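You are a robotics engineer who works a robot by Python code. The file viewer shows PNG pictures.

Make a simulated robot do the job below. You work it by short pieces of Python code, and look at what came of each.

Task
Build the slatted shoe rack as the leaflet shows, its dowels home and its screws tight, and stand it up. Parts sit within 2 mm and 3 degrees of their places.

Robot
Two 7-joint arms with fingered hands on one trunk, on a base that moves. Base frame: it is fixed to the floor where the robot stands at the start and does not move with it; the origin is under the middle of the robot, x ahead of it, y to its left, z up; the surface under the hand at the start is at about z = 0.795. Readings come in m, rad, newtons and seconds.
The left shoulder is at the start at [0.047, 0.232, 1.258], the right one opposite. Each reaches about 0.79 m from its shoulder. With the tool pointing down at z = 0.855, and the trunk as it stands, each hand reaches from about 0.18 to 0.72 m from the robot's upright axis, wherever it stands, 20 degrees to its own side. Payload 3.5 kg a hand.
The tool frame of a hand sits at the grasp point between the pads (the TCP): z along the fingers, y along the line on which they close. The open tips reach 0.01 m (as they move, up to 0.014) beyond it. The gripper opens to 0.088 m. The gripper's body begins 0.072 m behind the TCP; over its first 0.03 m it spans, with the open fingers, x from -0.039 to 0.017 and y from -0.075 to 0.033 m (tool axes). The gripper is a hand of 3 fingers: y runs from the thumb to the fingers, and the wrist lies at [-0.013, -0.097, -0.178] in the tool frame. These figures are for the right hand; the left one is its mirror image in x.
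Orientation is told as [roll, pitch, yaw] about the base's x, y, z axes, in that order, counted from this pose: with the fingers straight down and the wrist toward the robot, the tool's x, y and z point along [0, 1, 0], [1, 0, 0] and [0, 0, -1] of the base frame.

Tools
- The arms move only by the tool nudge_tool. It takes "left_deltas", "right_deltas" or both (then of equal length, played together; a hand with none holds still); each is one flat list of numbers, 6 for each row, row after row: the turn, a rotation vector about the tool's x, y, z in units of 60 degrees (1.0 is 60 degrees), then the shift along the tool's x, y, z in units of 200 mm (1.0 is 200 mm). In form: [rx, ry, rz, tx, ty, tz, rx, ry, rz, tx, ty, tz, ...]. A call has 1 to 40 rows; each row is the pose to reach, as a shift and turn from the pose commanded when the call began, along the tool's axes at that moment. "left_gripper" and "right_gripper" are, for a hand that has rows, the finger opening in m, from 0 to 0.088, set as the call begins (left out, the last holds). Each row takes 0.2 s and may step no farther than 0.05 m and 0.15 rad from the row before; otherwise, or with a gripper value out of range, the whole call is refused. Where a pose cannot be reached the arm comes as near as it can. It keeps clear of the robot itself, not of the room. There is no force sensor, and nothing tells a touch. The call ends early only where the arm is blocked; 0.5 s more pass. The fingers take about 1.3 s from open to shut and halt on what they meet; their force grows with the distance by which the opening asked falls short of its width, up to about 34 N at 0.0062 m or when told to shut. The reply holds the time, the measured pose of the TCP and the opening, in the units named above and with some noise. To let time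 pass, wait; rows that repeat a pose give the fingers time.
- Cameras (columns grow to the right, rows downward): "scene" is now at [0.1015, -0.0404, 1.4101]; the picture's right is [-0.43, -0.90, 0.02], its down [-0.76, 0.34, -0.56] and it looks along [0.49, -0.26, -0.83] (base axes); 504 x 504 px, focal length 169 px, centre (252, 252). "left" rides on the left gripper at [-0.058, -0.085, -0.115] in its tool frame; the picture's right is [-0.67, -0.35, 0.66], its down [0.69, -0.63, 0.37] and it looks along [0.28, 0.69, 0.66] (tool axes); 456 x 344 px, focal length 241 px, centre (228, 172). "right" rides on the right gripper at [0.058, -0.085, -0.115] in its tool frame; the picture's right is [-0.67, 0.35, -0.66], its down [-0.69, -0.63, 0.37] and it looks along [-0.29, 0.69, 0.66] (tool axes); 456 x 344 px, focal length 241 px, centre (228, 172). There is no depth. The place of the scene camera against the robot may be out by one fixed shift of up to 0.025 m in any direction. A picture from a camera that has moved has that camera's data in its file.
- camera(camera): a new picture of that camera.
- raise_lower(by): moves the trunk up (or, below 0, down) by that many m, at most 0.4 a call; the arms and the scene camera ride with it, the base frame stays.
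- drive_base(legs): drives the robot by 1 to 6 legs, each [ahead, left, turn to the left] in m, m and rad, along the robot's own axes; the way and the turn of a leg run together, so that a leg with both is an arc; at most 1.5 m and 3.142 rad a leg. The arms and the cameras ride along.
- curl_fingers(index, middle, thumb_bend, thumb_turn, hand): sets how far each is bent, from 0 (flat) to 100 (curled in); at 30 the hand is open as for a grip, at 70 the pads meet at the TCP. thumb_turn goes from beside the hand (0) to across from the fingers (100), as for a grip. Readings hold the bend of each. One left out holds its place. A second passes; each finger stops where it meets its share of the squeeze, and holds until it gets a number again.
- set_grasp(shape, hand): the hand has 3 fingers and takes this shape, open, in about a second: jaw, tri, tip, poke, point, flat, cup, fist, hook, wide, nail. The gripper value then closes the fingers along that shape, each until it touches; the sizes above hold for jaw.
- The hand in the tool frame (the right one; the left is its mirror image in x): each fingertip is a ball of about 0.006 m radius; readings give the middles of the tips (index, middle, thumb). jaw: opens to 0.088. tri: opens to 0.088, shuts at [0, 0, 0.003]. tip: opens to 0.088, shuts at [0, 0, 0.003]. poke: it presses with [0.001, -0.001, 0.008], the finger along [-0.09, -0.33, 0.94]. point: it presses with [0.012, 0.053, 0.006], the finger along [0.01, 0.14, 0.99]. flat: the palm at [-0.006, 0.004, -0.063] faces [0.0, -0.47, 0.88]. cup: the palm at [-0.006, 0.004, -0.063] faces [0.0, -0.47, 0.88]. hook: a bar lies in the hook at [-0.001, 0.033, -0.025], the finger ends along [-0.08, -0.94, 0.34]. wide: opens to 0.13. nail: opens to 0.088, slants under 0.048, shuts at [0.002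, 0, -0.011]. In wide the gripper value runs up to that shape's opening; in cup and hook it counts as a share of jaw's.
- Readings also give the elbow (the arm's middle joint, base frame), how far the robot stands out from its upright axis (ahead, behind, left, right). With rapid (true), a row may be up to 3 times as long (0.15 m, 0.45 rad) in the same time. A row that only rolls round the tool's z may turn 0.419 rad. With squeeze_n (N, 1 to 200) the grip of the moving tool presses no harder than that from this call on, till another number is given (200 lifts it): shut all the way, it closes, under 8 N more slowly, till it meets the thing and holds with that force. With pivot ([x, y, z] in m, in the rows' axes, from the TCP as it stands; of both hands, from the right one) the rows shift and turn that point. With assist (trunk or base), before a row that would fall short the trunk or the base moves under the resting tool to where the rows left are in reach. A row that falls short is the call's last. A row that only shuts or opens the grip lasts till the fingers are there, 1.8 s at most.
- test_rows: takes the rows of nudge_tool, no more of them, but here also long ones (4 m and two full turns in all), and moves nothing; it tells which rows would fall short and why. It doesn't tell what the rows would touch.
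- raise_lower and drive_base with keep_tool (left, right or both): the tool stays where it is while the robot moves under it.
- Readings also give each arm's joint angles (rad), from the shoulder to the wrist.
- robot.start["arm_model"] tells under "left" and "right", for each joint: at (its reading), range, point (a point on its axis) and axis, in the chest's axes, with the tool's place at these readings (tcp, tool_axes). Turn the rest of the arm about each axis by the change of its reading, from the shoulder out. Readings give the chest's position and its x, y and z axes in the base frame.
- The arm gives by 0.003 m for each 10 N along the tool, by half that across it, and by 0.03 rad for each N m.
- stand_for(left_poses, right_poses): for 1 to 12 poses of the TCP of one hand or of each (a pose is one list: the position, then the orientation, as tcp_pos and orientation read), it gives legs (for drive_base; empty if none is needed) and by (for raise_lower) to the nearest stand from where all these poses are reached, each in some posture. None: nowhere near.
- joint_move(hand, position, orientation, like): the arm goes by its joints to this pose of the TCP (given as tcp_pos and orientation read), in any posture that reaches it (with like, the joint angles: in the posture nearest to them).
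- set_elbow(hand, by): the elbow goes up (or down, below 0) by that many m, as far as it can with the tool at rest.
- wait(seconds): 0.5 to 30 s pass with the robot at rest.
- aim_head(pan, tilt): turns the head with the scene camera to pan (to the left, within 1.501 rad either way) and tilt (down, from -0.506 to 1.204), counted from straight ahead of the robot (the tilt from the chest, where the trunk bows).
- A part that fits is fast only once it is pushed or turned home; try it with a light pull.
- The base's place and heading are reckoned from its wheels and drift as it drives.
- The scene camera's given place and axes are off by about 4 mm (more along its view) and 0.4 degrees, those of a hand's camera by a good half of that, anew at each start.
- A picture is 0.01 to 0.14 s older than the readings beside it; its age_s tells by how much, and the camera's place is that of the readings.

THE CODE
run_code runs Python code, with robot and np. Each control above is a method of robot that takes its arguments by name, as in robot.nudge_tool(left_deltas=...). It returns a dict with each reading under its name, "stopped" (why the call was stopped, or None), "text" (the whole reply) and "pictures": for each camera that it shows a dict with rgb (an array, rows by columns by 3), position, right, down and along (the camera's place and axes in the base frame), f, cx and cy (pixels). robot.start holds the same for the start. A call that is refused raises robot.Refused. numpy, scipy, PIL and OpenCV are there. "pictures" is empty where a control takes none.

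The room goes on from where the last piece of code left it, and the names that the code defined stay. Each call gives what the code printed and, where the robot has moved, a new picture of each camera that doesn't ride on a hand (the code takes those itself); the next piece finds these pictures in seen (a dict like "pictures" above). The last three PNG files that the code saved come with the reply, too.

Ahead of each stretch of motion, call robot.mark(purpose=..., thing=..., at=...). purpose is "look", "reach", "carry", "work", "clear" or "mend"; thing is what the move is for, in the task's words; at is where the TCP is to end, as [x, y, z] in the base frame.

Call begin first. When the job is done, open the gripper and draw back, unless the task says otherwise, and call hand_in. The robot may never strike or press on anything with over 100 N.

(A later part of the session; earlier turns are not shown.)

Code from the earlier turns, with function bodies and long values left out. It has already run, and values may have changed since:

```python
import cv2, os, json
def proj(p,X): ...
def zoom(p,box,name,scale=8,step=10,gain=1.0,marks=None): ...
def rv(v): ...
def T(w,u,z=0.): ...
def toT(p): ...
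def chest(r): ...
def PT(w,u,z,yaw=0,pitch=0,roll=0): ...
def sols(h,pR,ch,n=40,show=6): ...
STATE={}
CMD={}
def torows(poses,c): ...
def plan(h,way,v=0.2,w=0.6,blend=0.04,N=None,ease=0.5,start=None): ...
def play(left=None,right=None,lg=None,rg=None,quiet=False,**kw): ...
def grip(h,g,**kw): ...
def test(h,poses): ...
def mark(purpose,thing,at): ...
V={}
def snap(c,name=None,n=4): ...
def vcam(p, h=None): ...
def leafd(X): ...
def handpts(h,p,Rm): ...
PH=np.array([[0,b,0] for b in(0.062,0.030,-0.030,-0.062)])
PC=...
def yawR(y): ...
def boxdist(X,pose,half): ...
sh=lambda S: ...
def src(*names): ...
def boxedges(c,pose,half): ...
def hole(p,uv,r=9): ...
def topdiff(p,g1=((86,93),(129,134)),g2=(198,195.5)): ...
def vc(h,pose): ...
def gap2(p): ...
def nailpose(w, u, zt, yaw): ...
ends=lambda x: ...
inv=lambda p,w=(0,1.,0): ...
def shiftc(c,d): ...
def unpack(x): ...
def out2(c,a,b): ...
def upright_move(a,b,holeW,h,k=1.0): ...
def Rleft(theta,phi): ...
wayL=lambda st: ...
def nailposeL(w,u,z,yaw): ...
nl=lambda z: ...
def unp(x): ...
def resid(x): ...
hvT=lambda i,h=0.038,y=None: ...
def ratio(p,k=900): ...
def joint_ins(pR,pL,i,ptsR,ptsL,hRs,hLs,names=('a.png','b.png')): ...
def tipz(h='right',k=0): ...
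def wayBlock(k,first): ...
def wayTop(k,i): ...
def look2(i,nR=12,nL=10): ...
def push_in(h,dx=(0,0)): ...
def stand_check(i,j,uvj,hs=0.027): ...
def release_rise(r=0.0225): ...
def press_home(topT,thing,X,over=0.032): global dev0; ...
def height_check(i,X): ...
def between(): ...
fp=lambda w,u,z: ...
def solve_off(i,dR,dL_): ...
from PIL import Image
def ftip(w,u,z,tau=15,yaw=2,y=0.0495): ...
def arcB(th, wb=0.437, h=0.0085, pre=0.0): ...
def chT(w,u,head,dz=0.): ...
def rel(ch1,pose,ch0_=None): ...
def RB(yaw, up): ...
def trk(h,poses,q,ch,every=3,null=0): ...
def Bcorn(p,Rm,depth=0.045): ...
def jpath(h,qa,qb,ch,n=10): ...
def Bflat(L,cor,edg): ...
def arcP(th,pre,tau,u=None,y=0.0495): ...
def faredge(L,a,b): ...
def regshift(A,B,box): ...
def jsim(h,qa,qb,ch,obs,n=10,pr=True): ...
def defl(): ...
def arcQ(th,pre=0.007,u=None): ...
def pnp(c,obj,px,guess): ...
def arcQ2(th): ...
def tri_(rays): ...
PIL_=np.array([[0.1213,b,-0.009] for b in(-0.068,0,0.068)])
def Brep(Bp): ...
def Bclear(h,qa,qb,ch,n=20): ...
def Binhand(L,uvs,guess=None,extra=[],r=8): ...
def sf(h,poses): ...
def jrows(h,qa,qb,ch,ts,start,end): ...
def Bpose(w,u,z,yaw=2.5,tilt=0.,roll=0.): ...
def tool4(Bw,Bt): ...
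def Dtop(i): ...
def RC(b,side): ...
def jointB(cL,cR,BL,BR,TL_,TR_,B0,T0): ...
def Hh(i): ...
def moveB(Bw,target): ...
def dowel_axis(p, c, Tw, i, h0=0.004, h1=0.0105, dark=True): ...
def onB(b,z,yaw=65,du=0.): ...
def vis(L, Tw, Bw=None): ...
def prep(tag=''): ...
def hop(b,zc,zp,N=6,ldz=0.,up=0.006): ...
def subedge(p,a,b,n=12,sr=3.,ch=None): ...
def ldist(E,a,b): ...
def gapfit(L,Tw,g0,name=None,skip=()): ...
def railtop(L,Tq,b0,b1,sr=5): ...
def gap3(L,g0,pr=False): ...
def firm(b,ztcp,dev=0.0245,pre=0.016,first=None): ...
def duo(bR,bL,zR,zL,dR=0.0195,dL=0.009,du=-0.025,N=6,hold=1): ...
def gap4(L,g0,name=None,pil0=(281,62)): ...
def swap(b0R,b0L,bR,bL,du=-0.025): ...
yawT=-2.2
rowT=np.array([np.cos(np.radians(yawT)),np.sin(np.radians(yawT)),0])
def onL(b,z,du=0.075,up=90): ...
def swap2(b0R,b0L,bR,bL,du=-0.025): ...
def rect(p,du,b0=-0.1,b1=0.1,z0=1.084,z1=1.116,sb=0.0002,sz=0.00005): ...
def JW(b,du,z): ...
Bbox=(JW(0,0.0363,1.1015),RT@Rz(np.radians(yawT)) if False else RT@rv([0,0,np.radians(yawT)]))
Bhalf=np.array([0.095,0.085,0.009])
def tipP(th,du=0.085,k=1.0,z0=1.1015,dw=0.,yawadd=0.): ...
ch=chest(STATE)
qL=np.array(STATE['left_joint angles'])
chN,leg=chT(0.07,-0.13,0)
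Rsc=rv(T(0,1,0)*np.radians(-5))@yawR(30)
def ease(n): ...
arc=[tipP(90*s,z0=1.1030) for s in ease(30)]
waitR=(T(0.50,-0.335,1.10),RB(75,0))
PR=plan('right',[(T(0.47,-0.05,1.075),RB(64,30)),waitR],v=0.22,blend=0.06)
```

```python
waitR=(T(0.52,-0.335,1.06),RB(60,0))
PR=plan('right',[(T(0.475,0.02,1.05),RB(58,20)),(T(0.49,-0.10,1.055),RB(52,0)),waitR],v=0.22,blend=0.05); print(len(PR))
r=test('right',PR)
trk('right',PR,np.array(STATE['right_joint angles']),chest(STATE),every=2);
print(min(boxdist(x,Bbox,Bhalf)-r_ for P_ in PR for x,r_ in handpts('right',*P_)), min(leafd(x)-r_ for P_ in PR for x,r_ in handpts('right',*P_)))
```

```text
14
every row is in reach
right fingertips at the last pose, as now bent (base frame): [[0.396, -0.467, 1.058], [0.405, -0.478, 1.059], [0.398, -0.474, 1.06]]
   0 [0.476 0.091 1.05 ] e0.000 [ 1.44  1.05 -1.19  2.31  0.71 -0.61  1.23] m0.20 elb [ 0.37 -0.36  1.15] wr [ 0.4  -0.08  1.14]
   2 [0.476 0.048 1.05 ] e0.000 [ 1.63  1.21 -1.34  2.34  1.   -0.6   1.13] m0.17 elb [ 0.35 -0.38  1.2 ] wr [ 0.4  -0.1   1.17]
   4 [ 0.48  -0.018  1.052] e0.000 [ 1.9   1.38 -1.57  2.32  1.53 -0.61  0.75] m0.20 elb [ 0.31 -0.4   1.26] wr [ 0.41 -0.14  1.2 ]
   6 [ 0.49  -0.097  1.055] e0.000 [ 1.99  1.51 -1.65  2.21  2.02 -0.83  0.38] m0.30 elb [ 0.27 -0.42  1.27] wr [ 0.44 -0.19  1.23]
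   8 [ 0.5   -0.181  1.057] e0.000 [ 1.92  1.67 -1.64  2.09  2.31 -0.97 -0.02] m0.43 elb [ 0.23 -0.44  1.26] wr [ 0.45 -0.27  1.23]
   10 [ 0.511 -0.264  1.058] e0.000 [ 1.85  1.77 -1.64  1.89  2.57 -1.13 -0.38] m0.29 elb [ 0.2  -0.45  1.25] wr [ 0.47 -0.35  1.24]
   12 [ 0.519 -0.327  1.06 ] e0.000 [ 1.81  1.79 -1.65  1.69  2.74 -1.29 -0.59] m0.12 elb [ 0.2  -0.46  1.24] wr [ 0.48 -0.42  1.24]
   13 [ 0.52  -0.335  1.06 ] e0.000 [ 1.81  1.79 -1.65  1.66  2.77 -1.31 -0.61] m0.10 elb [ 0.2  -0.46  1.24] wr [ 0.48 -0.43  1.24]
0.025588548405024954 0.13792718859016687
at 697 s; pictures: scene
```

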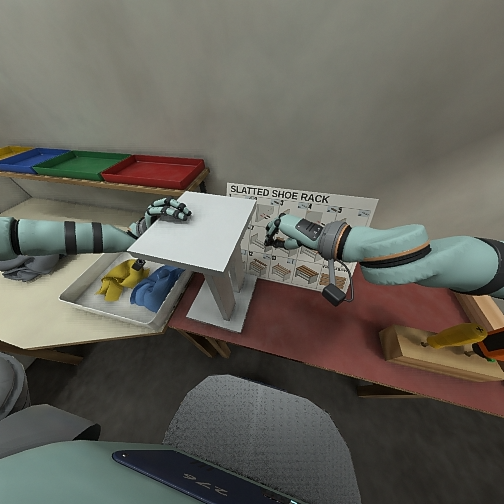

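```python
waitR=(T(0.55,-0.335,1.05),RB(38,0))
PR=plan('right',[(T(0.475,0.02,1.05),RB(56,20)),(T(0.50,-0.10,1.05),RB(46,0)),waitR],v=0.22,blend=0.05)
PL=plan('left',[tipP(0,z0=1.1035)],N=5)
mark('clear','second side panel',waitR[0])
play(left=PL,right=PR)
arc=[tipP(90*s,z0=1.1030) for s in ease(30)]
r=test('left',arc)
pl=snap('left','L75',n=6); pr=snap('right','R75',n=6)
Image.fromarray(np.clip(pl['rgb']*1.3,0,255).astype(np.uint8)).resize((912,688),Image.BICUBIC).save('l.png')
Image.fromarray(np.clip(pr['rgb']*1.0,0,255).astype(np.uint8)).resize((1368,1032),Image.BICUBIC).save('r.png')
```

```text
left t=700.8 T [0.4453 0.2735 1.0999] rpy [-32.5 -89.5 -59.5] dev mm [ 1.5 -0.9 -3.6] deg [0.43 0.26 0.11] grip 0.0287 elb [0.25 0.57 1.16] q [ 1.17  1.56 -1.52  1.9   0.21  1.82  0.2 ] 
right t=700.8 T [ 0.5513 -0.3351  1.0522] rpy [-0.2  0.  37.9] dev mm [ 1.3 -0.1  2.2] deg [-0.14 -0.11 -0.14] grip 0.0001 elb [ 0.2  -0.46  1.24] q [ 1.75  1.78 -1.57  1.74  2.43 -1.08 -0.18] 
every row is in reach
left fingertips at the last pose, as now bent (base frame): [[0.348, -0.3, 0.919], [0.36, -0.305, 0.92], [0.367, -0.262, 0.92]]
at 701 s; pictures: scene, l.png, r.png
```

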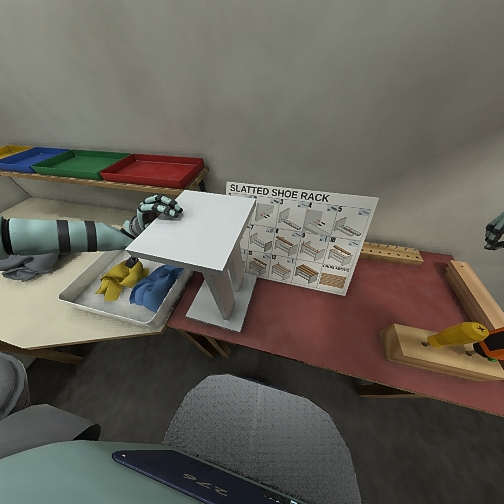

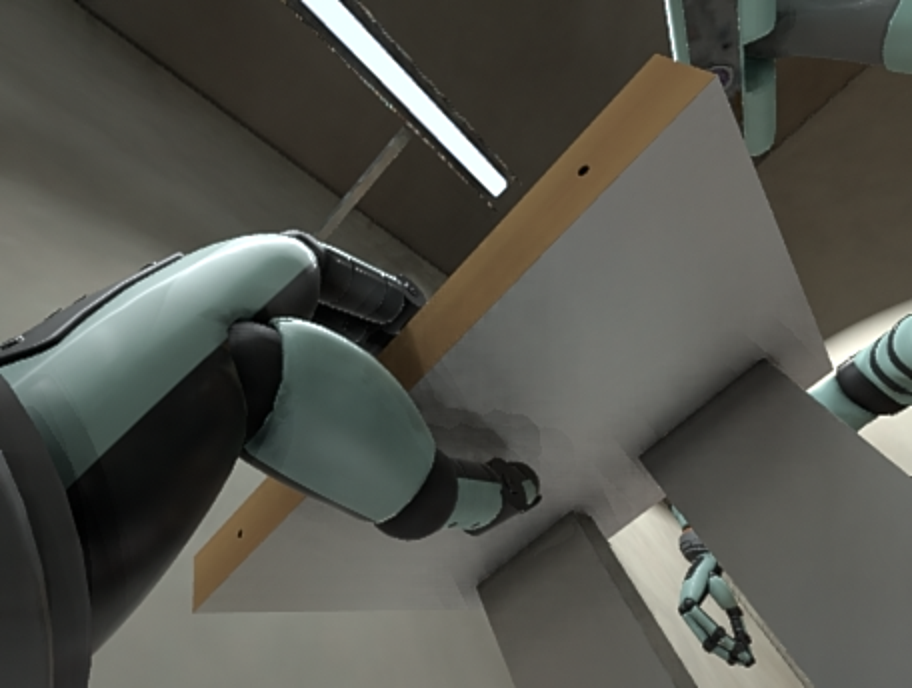

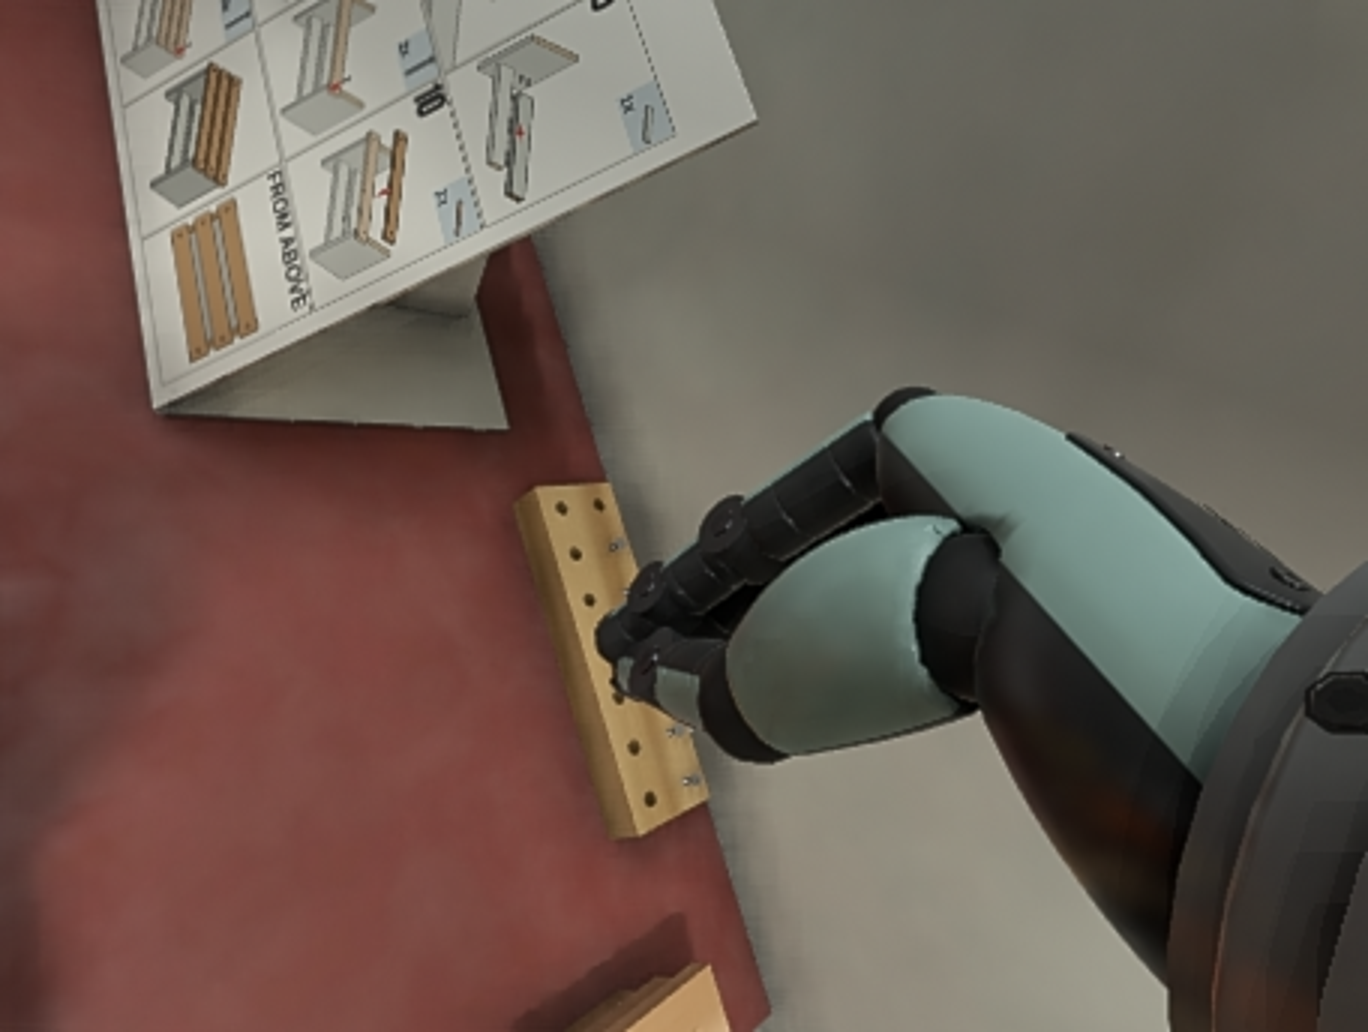

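```python
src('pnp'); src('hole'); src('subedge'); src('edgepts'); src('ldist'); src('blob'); print(PC,PH,PIL_)
cL=vcam(V['L75'])
pts=np.array([JW(-0.095,0.1213,1.1105),JW(-0.095,0.1213,1.0925),JW(0.095,0.1213,1.1105),JW(0.095,0.1213,1.0925),JW(-0.068,0.1213,1.1015),JW(0.068,0.1213,1.1015),JW(-0.095,-0.0487,1.0925)])
print(proj(cL,pts).round(1))
```

```text
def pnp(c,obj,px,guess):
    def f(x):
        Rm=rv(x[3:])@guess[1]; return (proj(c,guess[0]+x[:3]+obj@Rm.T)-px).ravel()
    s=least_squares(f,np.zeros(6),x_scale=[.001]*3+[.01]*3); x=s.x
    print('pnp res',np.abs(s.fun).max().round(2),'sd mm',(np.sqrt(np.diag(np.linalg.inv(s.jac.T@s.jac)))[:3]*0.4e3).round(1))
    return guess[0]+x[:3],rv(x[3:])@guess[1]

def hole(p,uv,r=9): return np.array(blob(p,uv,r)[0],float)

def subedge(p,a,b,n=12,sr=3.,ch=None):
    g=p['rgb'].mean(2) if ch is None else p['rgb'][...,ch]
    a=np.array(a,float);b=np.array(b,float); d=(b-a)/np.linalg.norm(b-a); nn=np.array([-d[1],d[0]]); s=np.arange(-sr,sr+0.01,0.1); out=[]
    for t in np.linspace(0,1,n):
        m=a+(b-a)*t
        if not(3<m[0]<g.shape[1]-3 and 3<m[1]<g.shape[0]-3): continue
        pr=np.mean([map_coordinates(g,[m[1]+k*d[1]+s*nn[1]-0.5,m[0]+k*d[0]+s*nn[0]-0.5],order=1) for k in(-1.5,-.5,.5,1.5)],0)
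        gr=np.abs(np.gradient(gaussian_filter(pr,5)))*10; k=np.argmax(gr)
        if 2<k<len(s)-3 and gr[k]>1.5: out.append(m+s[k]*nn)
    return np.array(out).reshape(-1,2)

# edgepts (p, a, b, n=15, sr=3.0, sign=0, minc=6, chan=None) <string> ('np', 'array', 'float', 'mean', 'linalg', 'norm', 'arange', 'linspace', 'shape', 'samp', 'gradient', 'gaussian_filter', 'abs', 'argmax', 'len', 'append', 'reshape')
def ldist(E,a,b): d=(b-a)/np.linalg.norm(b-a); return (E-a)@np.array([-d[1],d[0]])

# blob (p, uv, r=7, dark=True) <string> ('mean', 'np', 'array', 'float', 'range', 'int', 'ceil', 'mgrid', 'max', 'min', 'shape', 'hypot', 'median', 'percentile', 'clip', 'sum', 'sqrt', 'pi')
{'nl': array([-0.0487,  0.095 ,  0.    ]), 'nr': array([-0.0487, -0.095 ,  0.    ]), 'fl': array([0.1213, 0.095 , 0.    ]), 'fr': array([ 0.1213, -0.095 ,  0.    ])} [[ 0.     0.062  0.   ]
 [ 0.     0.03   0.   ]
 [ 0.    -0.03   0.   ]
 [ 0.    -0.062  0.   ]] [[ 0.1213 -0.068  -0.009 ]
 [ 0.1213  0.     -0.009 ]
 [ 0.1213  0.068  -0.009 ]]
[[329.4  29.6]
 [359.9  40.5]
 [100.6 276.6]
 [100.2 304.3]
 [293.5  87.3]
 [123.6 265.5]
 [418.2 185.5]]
at 701 s; pictures: none, as the robot has not moved
```

```python
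mark('reach','second side panel',CMD['left'][0])
grip('left',0.0,squeeze_n=17)
print(STATE['left_fingertips'])
mark('carry','frame, stood up on its panels',tipP(90,z0=1.103)[0])
play(left=[tipP(18*s,z0=1.1030) for s in ease(8)])
print(STATE['left_fingertips'])
pl=snap('left','L76',n=4)
Image.fromarray(np.clip(pl['rgb']*1.3,0,255).astype(np.uint8)).resize((912,688),Image.BICUBIC).save('l.png')
ps=snap('scene','S76',n=4); zoom(ps,(100,150,400,370),'s.png',scale=4,step=20)
```

```text
left t=702.3 T [0.4453 0.2734 1.1004] rpy [-38.2 -89.6 -53.8] dev mm [ 1.5 -1.  -3.1] deg [0.31 0.23 0.28] grip 0.0131 elb [0.25 0.57 1.16] q [ 1.17  1.56 -1.52  1.9   0.21  1.82  0.2 ] 
[[-0.0063, 0.0129, 0.003], [0.0069, 0.0138, 0.0032], [0.0003, -0.0122, 0.0024]]
left t=704.3 T [0.4423 0.1721 1.1257] rpy [ -0.7 -71.8 -91.8] dev mm [ 2.4 -0.8 -3.6] deg [ 0.22  0.21 -0.26] grip 0.0123 elb [0.27 0.56 1.2 ] q [ 1.44  1.54 -1.53  2.11  0.41  1.18  0.5 ] 
[[-0.0074, 0.0143, 0.0037], [0.0069, 0.0138, 0.0032], [-0.0005, -0.0107, 0.0018]]
at 704 s; pictures: scene, l.png, s.png
```

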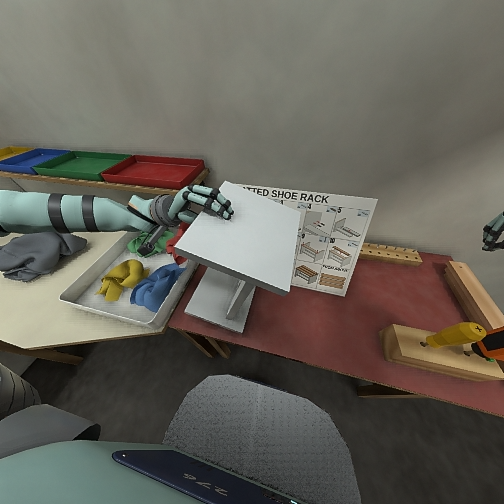

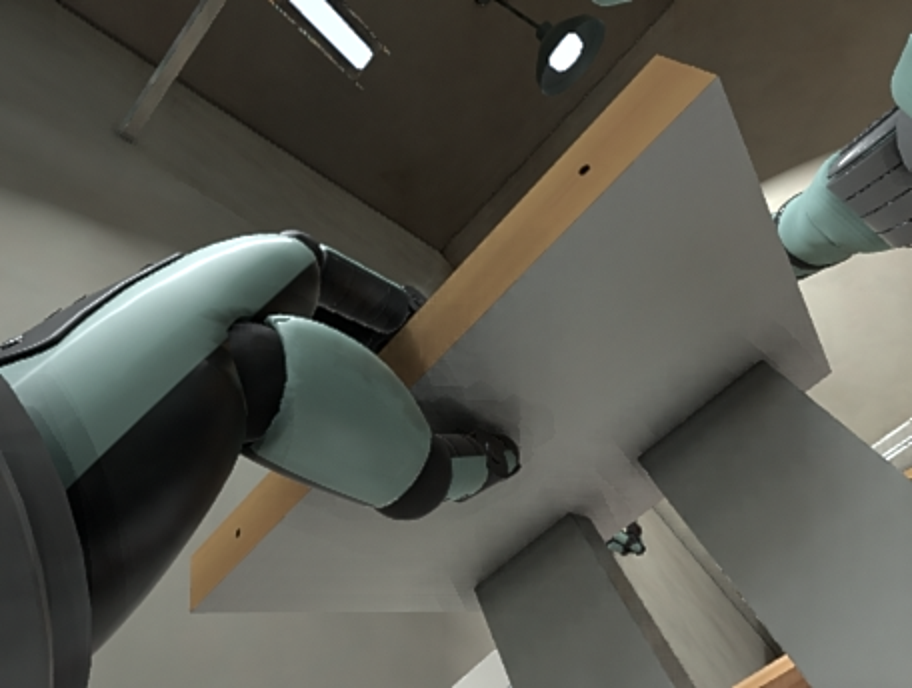

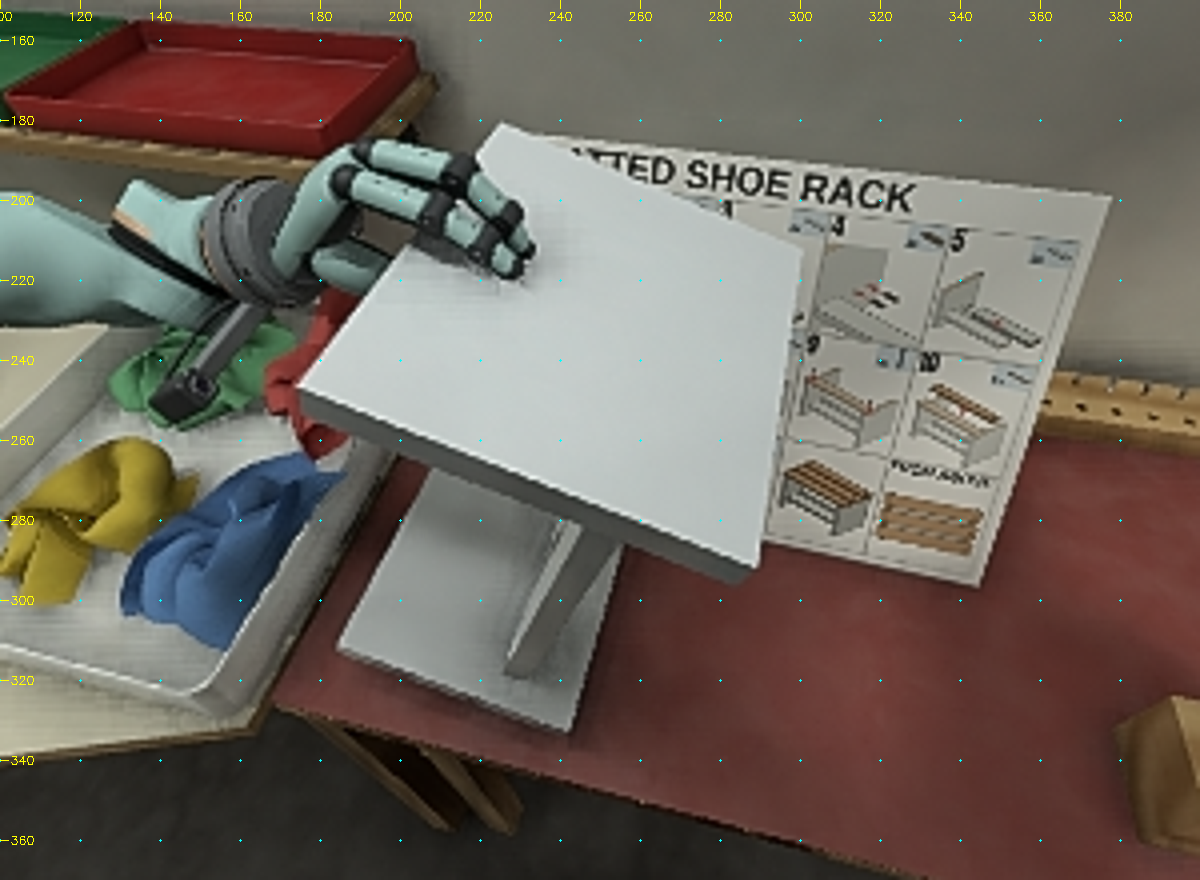

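```python
arc=[tipP(18+70*s,z0=1.1025) for s in ease(22)]
r=test('left',arc)
if 'every row' in r['text']:
    play(left=arc)
    print(STATE['left_fingertips'])
    pl=snap('left','L77',n=4)
    Image.fromarray(np.clip(pl['rgb']*1.3,0,255).astype(np.uint8)).resize((912,688),Image.BICUBIC).save('l.png')
    ps=snap('scene','S77',n=4); zoom(ps,(150,170,450,390),'s.png',scale=4,step=20)
```

```text
every row is in reach
left fingertips at the last pose, as now bent (base frame): [[0.351, -0.289, 0.93], [0.364, -0.294, 0.931], [0.366, -0.268, 0.931]]
left t=711.1 T [ 0.4277 -0.16    0.9326] rpy [ -0.1  -1.7 -92.4] dev mm [ 0.6  1.1 -7.2] deg [ 0.34  0.1  -0.24] grip 0.0121 elb [0.39 0.17 1.28] q [ 2.28  0.17 -2.    1.52 -0.45  0.28  2.43] 
[[-0.0069, 0.013, 0.0038], [0.0068, 0.0124, 0.0029], [0.0003, -0.0119, 0.0024]]
at 711 s; pictures: scene, l.png, s.png
```

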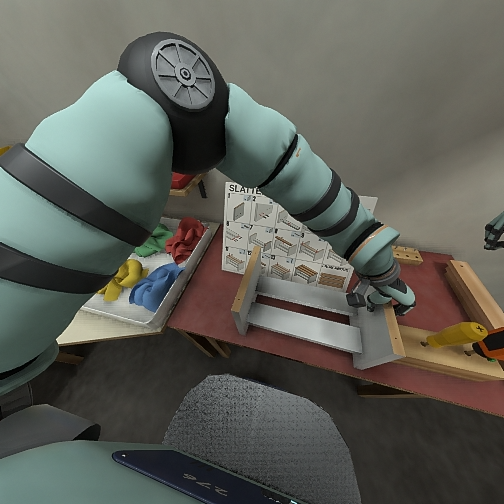

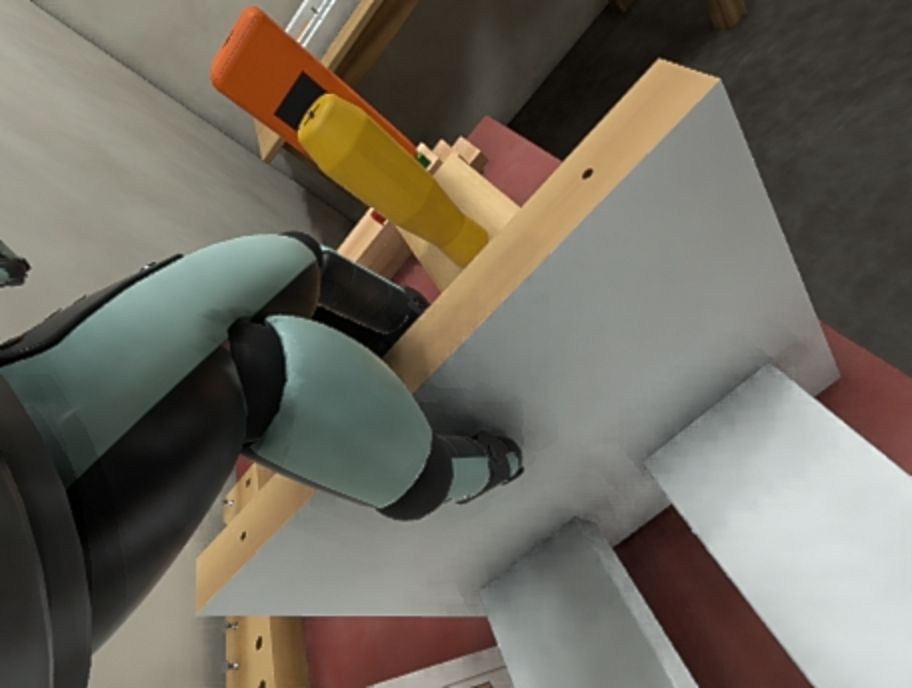

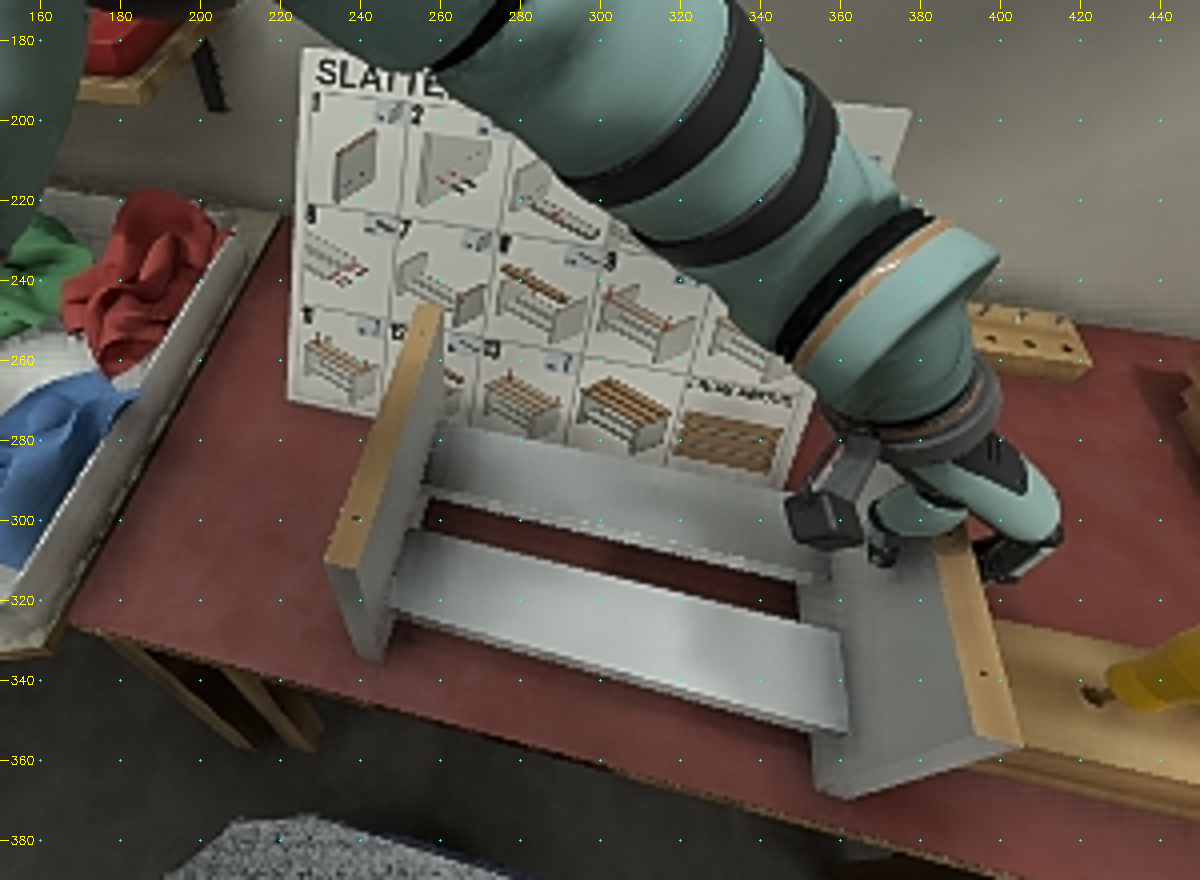

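```python
play(left=[tipP(t,z0=1.1020) for t in(88.5,89.0,89.4)])
pl=snap('left','L78',n=8)
print(STATE['left_fingertips'])
Image.fromarray(np.clip(pl['rgb']*1.1,0,255).astype(np.uint8)).resize((912,688),Image.BICUBIC).save('l.png')
zoom(pl,(95,0,265,150),'a.png',scale=7,gain=1.3)
```

```text
left t=712.4 T [ 0.4286 -0.1618  0.9277] rpy [ -0.2  -0.3 -92.3] dev mm [ 1.7  2.2 -4.7] deg [ 0.32  0.22 -0.12] grip 0.0122 elb [0.39 0.17 1.27] q [ 2.26  0.15 -1.98  1.49 -0.57  0.32  2.52] 
[[-0.0076, 0.0117, 0.0033], [0.0068, 0.0124, 0.0029], [-0.0015, -0.013, 0.0019]]
at 712 s; pictures: scene, l.png, a.png
```

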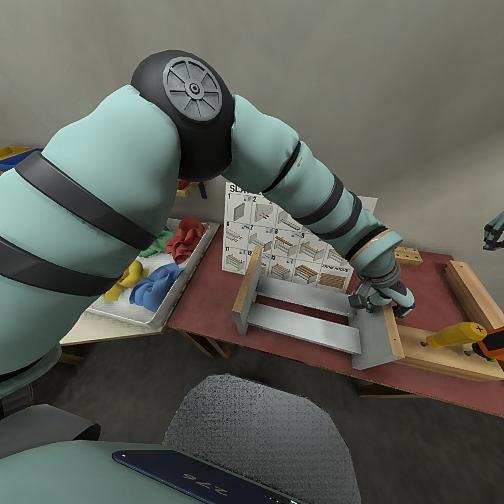

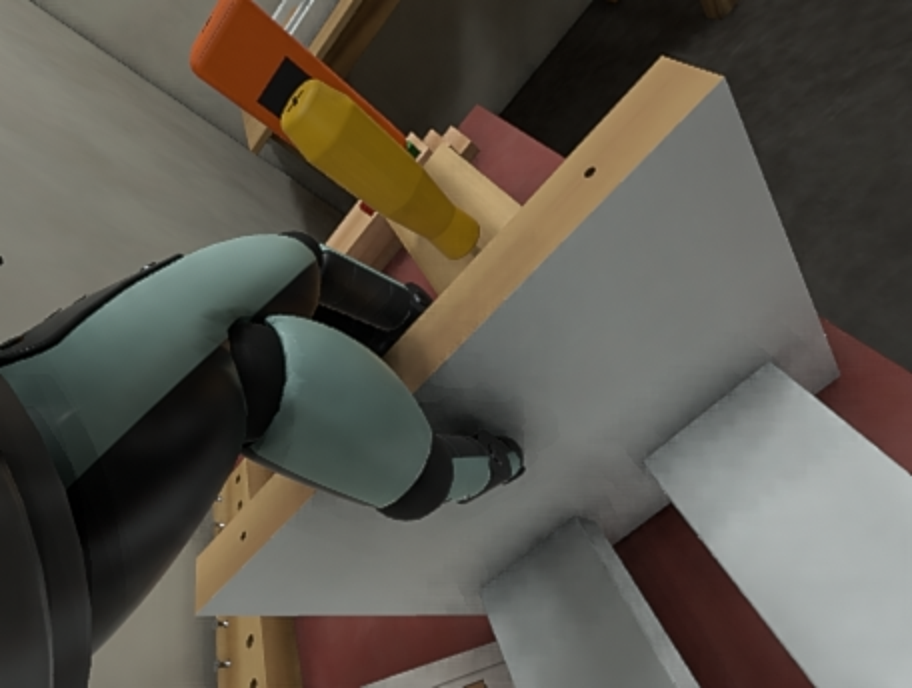

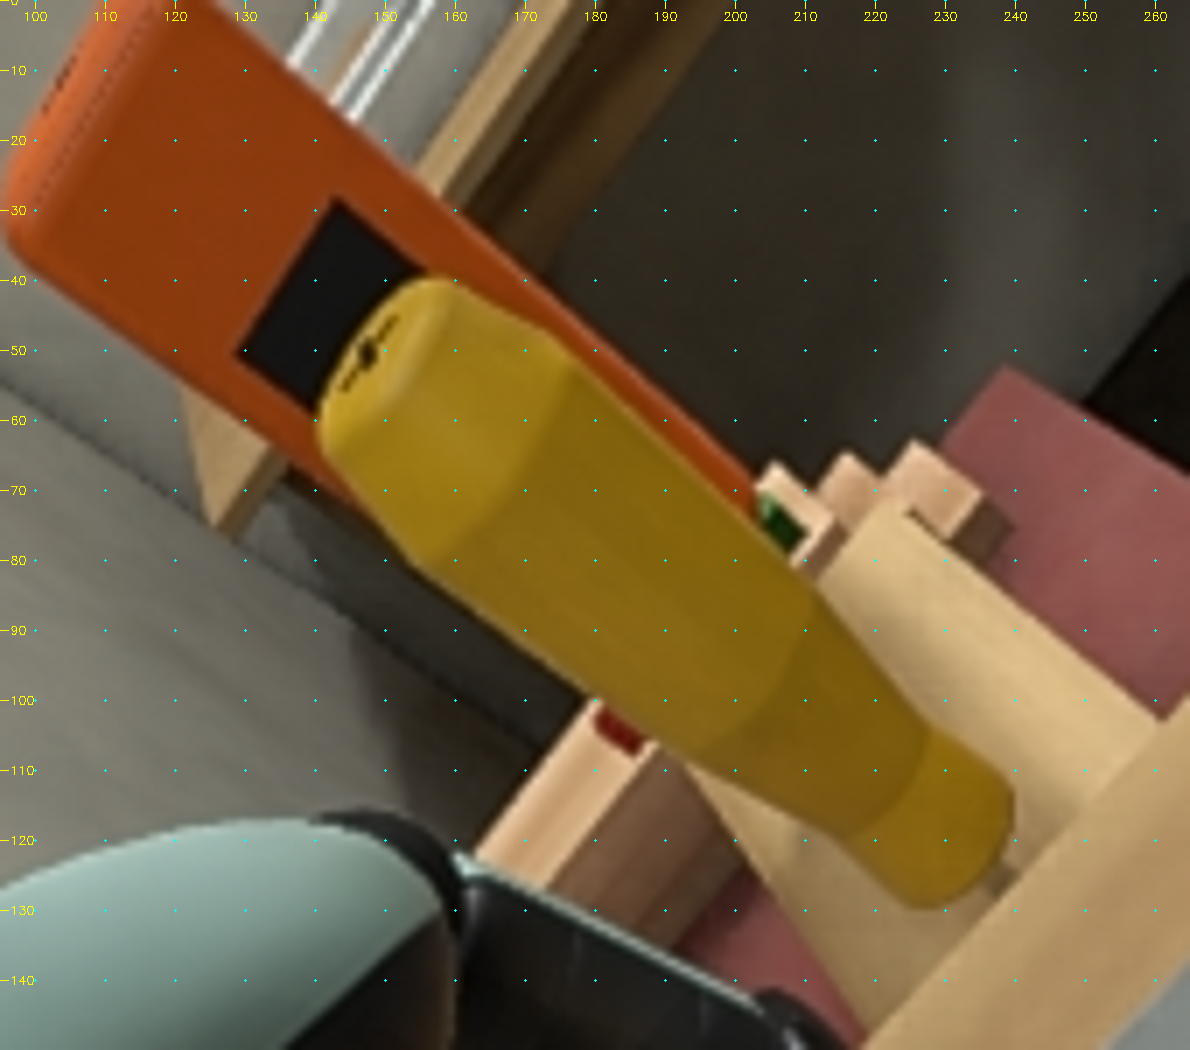

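```python
p0_,R0_=CMD['left']
upL=(T(0.428,-0.165,1.075),RB(-92,0))
mark('clear','frame',upL[0])
PL=[(p0_+[0,0,0.002],R0_)]*3+plan('left',[(p0_+[0,0,0.06],R0_),upL],v=0.18,start=(p0_+[0,0,0.002],R0_))
r=test('left',PL)
play(left=PL,lg=0.05)
pl=snap('left','L79',n=10)
Image.fromarray(np.clip(pl['rgb']*1.1,0,255).astype(np.uint8)).resize((1368,1032),Image.BICUBIC).save('l.png')
```

```text
every row is in reach
left fingertips at the last pose, as now bent (base frame): [[0.351, -0.292, 1.066], [0.365, -0.298, 1.066], [0.365, -0.271, 1.067]]
left t=714.7 T [ 0.4291 -0.1639  1.0684] rpy [ -0.5   0.1 -92.4] dev mm [ 1.1  1.1 -6.6] deg [ 0.13  0.51 -0.38] grip 0.0501 elb [0.35 0.19 1.34] q [ 2.46  0.3  -1.86  1.44 -0.53  0.66  2.44]
at 715 s; pictures: scene, l.png
```

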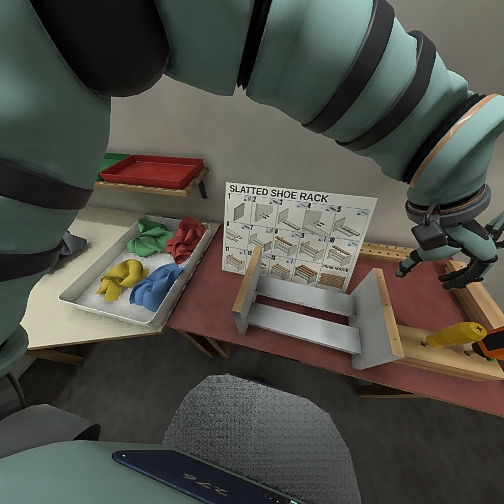

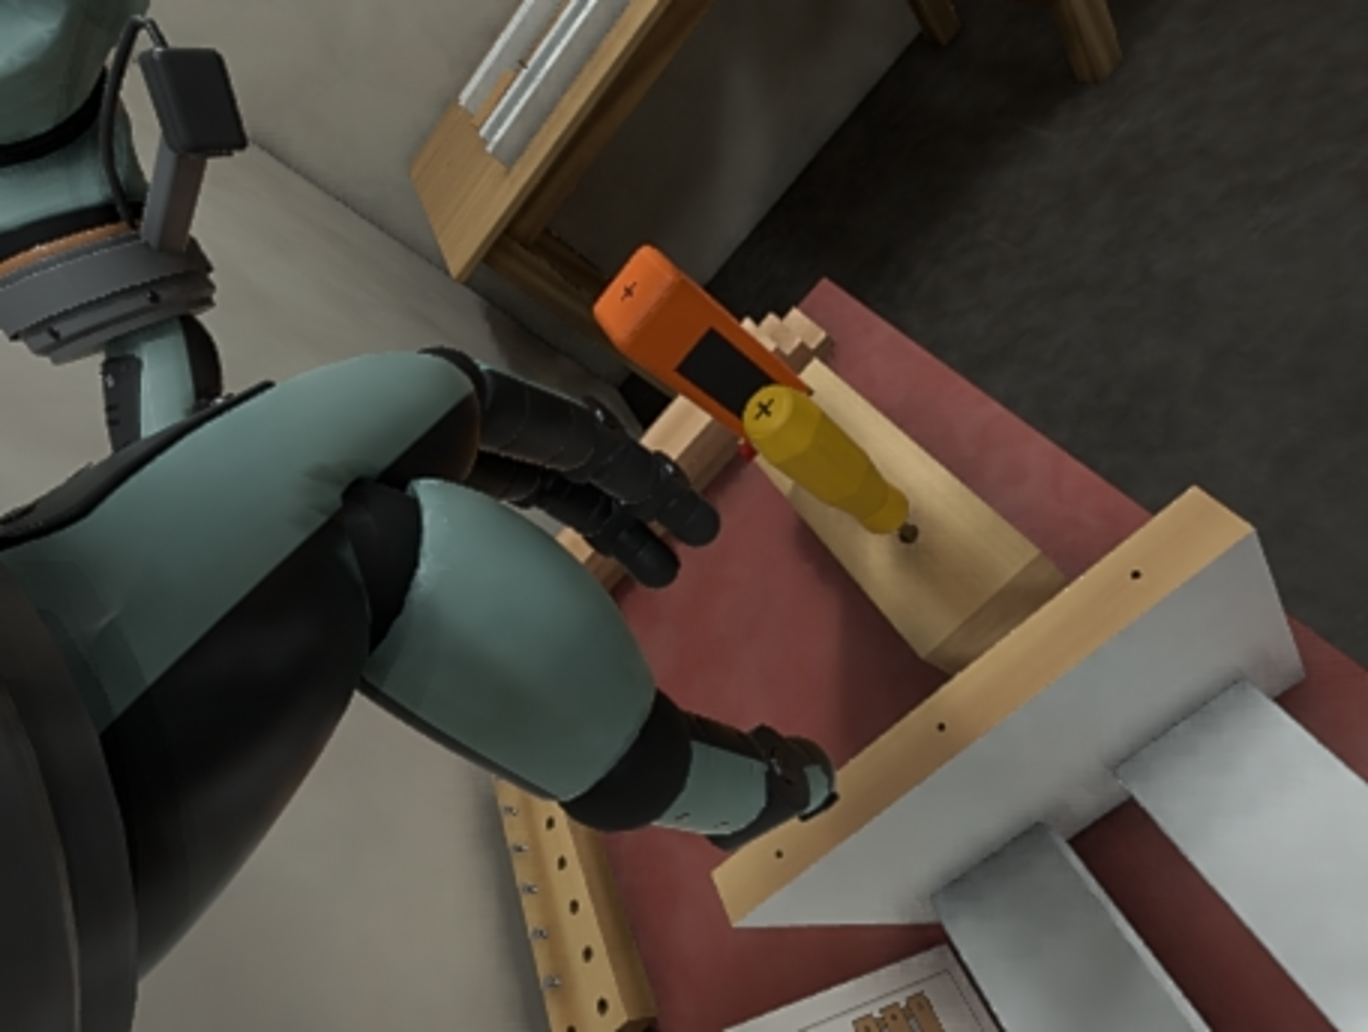

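```python
def orange(p):
    a=np.asarray(p['rgb'],float); return (a[...,0]>70)&(a[...,1]<0.5*a[...,0])&(a[...,1]>0.22*a[...,0])&(a[...,2]<0.22*a[...,0])
sc=[]
for k,p in V.items():
    if isinstance(p,dict) and 'rgb' in p:
        m=orange(p); sc.append((int(m.sum()),k))
sc.sort(reverse=True); print(sc[:25])
tiles=[]
for n_,k in sc[:12]:
    p=V[k]; m=orange(p); ys,xs=np.nonzero(m); cx_,cy_=int(np.median(xs)),int(np.median(ys))
    im=Image.fromarray(np.clip(p['rgb']*1.2,0,255).astype(np.uint8)).crop((cx_-75,cy_-75,cx_+75,cy_+75)).resize((375,375),Image.BICUBIC); im=np.array(im); cv2.putText(im,k,(5,20),0,0.6,(255,255,0),2); tiles.append(im)
Image.fromarray(np.vstack([np.hstack(tiles[i:i+4]) for i in(0,4,8)])).save('a.png')
```

```text
[(4270, 'L40'), (3486, 'L39'), (1923, 'L78'), (1757, 'L77'), (1154, 'L44'), (1134, 'L79'), (1128, 'L45'), (777, 'S5'), (640, 'S10'), (639, 'S6'), (637, 'S11'), (636, 'S9'), (635, 'S8'), (634, 'S7'), (629, 'S16'), (618, 'S15'), (617, 'S4'), (604, 'S13'), (603, 'S14'), (599, 'S12'), (558, 'S2'), (551, 'S3'), (418, 'L65'), (415, 'L64'), (406, 'L63')]
at 715 s; pictures: a.png
```

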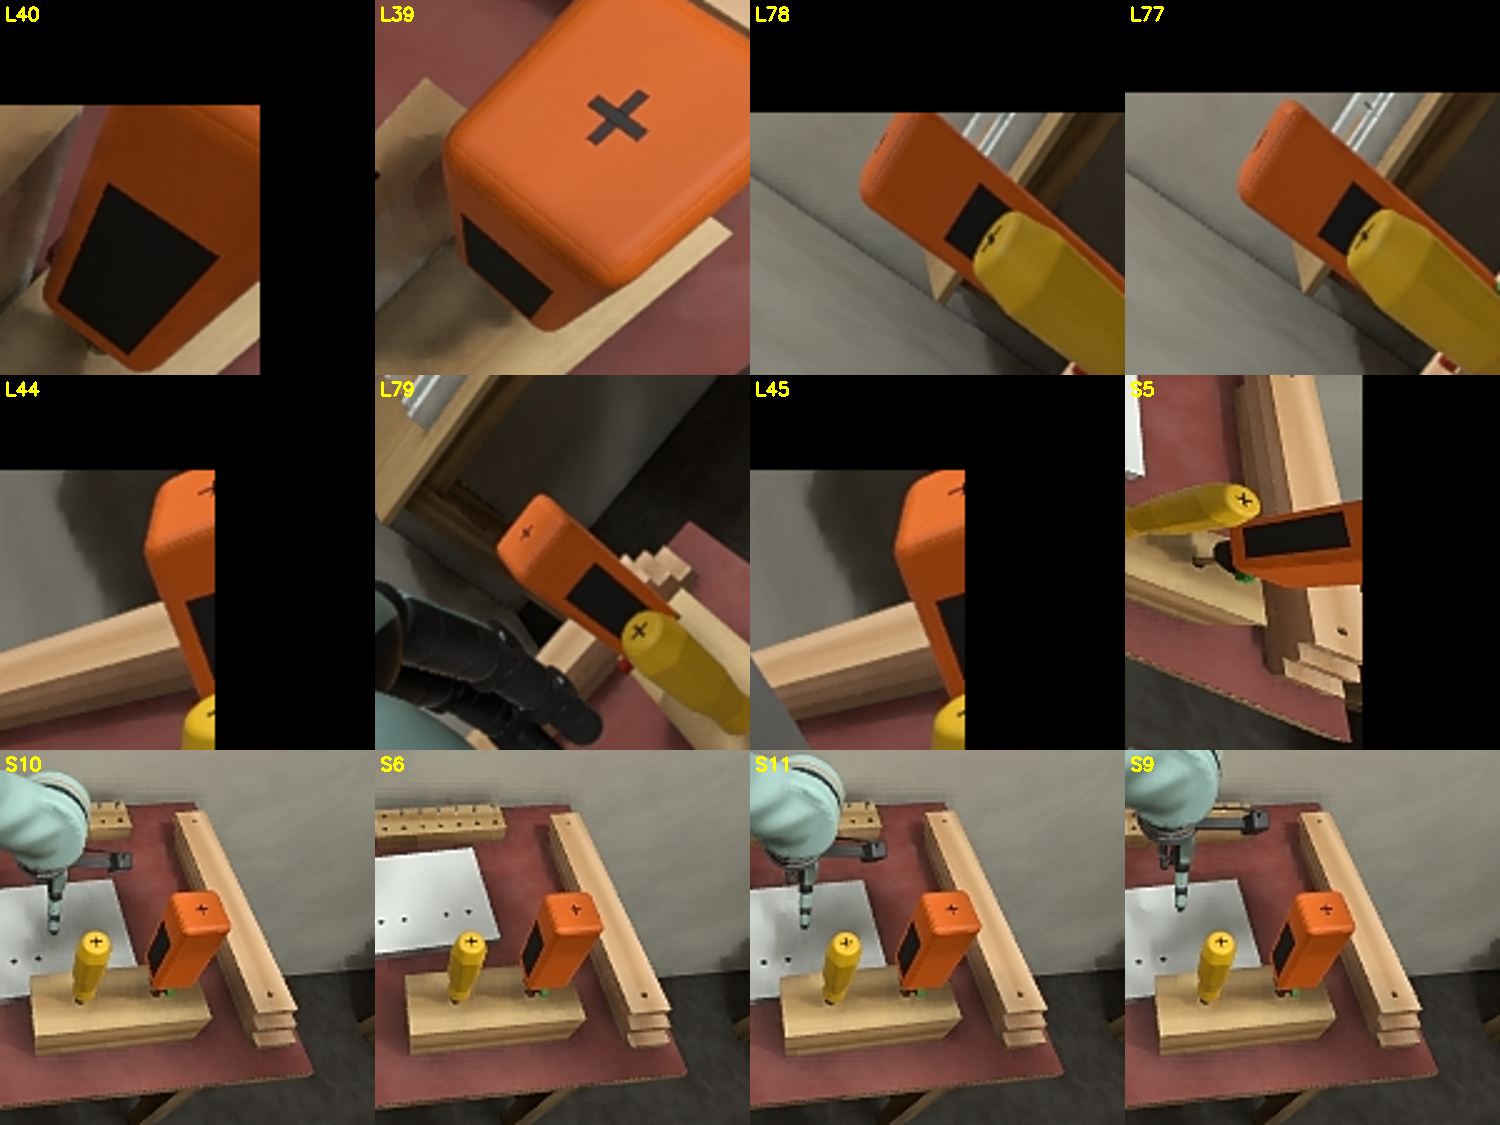

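```python
def cen(k):
    m=orange(V[k]); ys,xs=np.nonzero(m); return int(np.median(xs)),int(np.median(ys))
a=zoom(V['L79'],(190,75,310,190),None,scale=6,gain=1.5)
x_,y_=cen('S5'); print(x_,y_); b=zoom(V['S5'],(420,y_-40,504,y_+40),None,scale=8,gain=1.5)
x_,y_=cen('S6'); print(x_,y_); c=zoom(V['S6'],(x_-35,y_-30,x_+35,y_+45),None,scale=9,gain=1.5)
d=zoom(V['L77'],(165,55,245,135),None,scale=8,gain=1.5)
Hh=max(a.shape[0],b.shape[0]); pad=lambda im,H,W: np.pad(im,((0,H-im.shape[0]),(0,W-im.shape[1]),(0,0)))
Image.fromarray(np.vstack([np.hstack([pad(a,700,730),pad(b,700,700)]),np.hstack([pad(c,700,730),pad(d,700,700)])])).save('a.png')
```

```text
484 314
308 259
at 715 s; pictures: a.png
```

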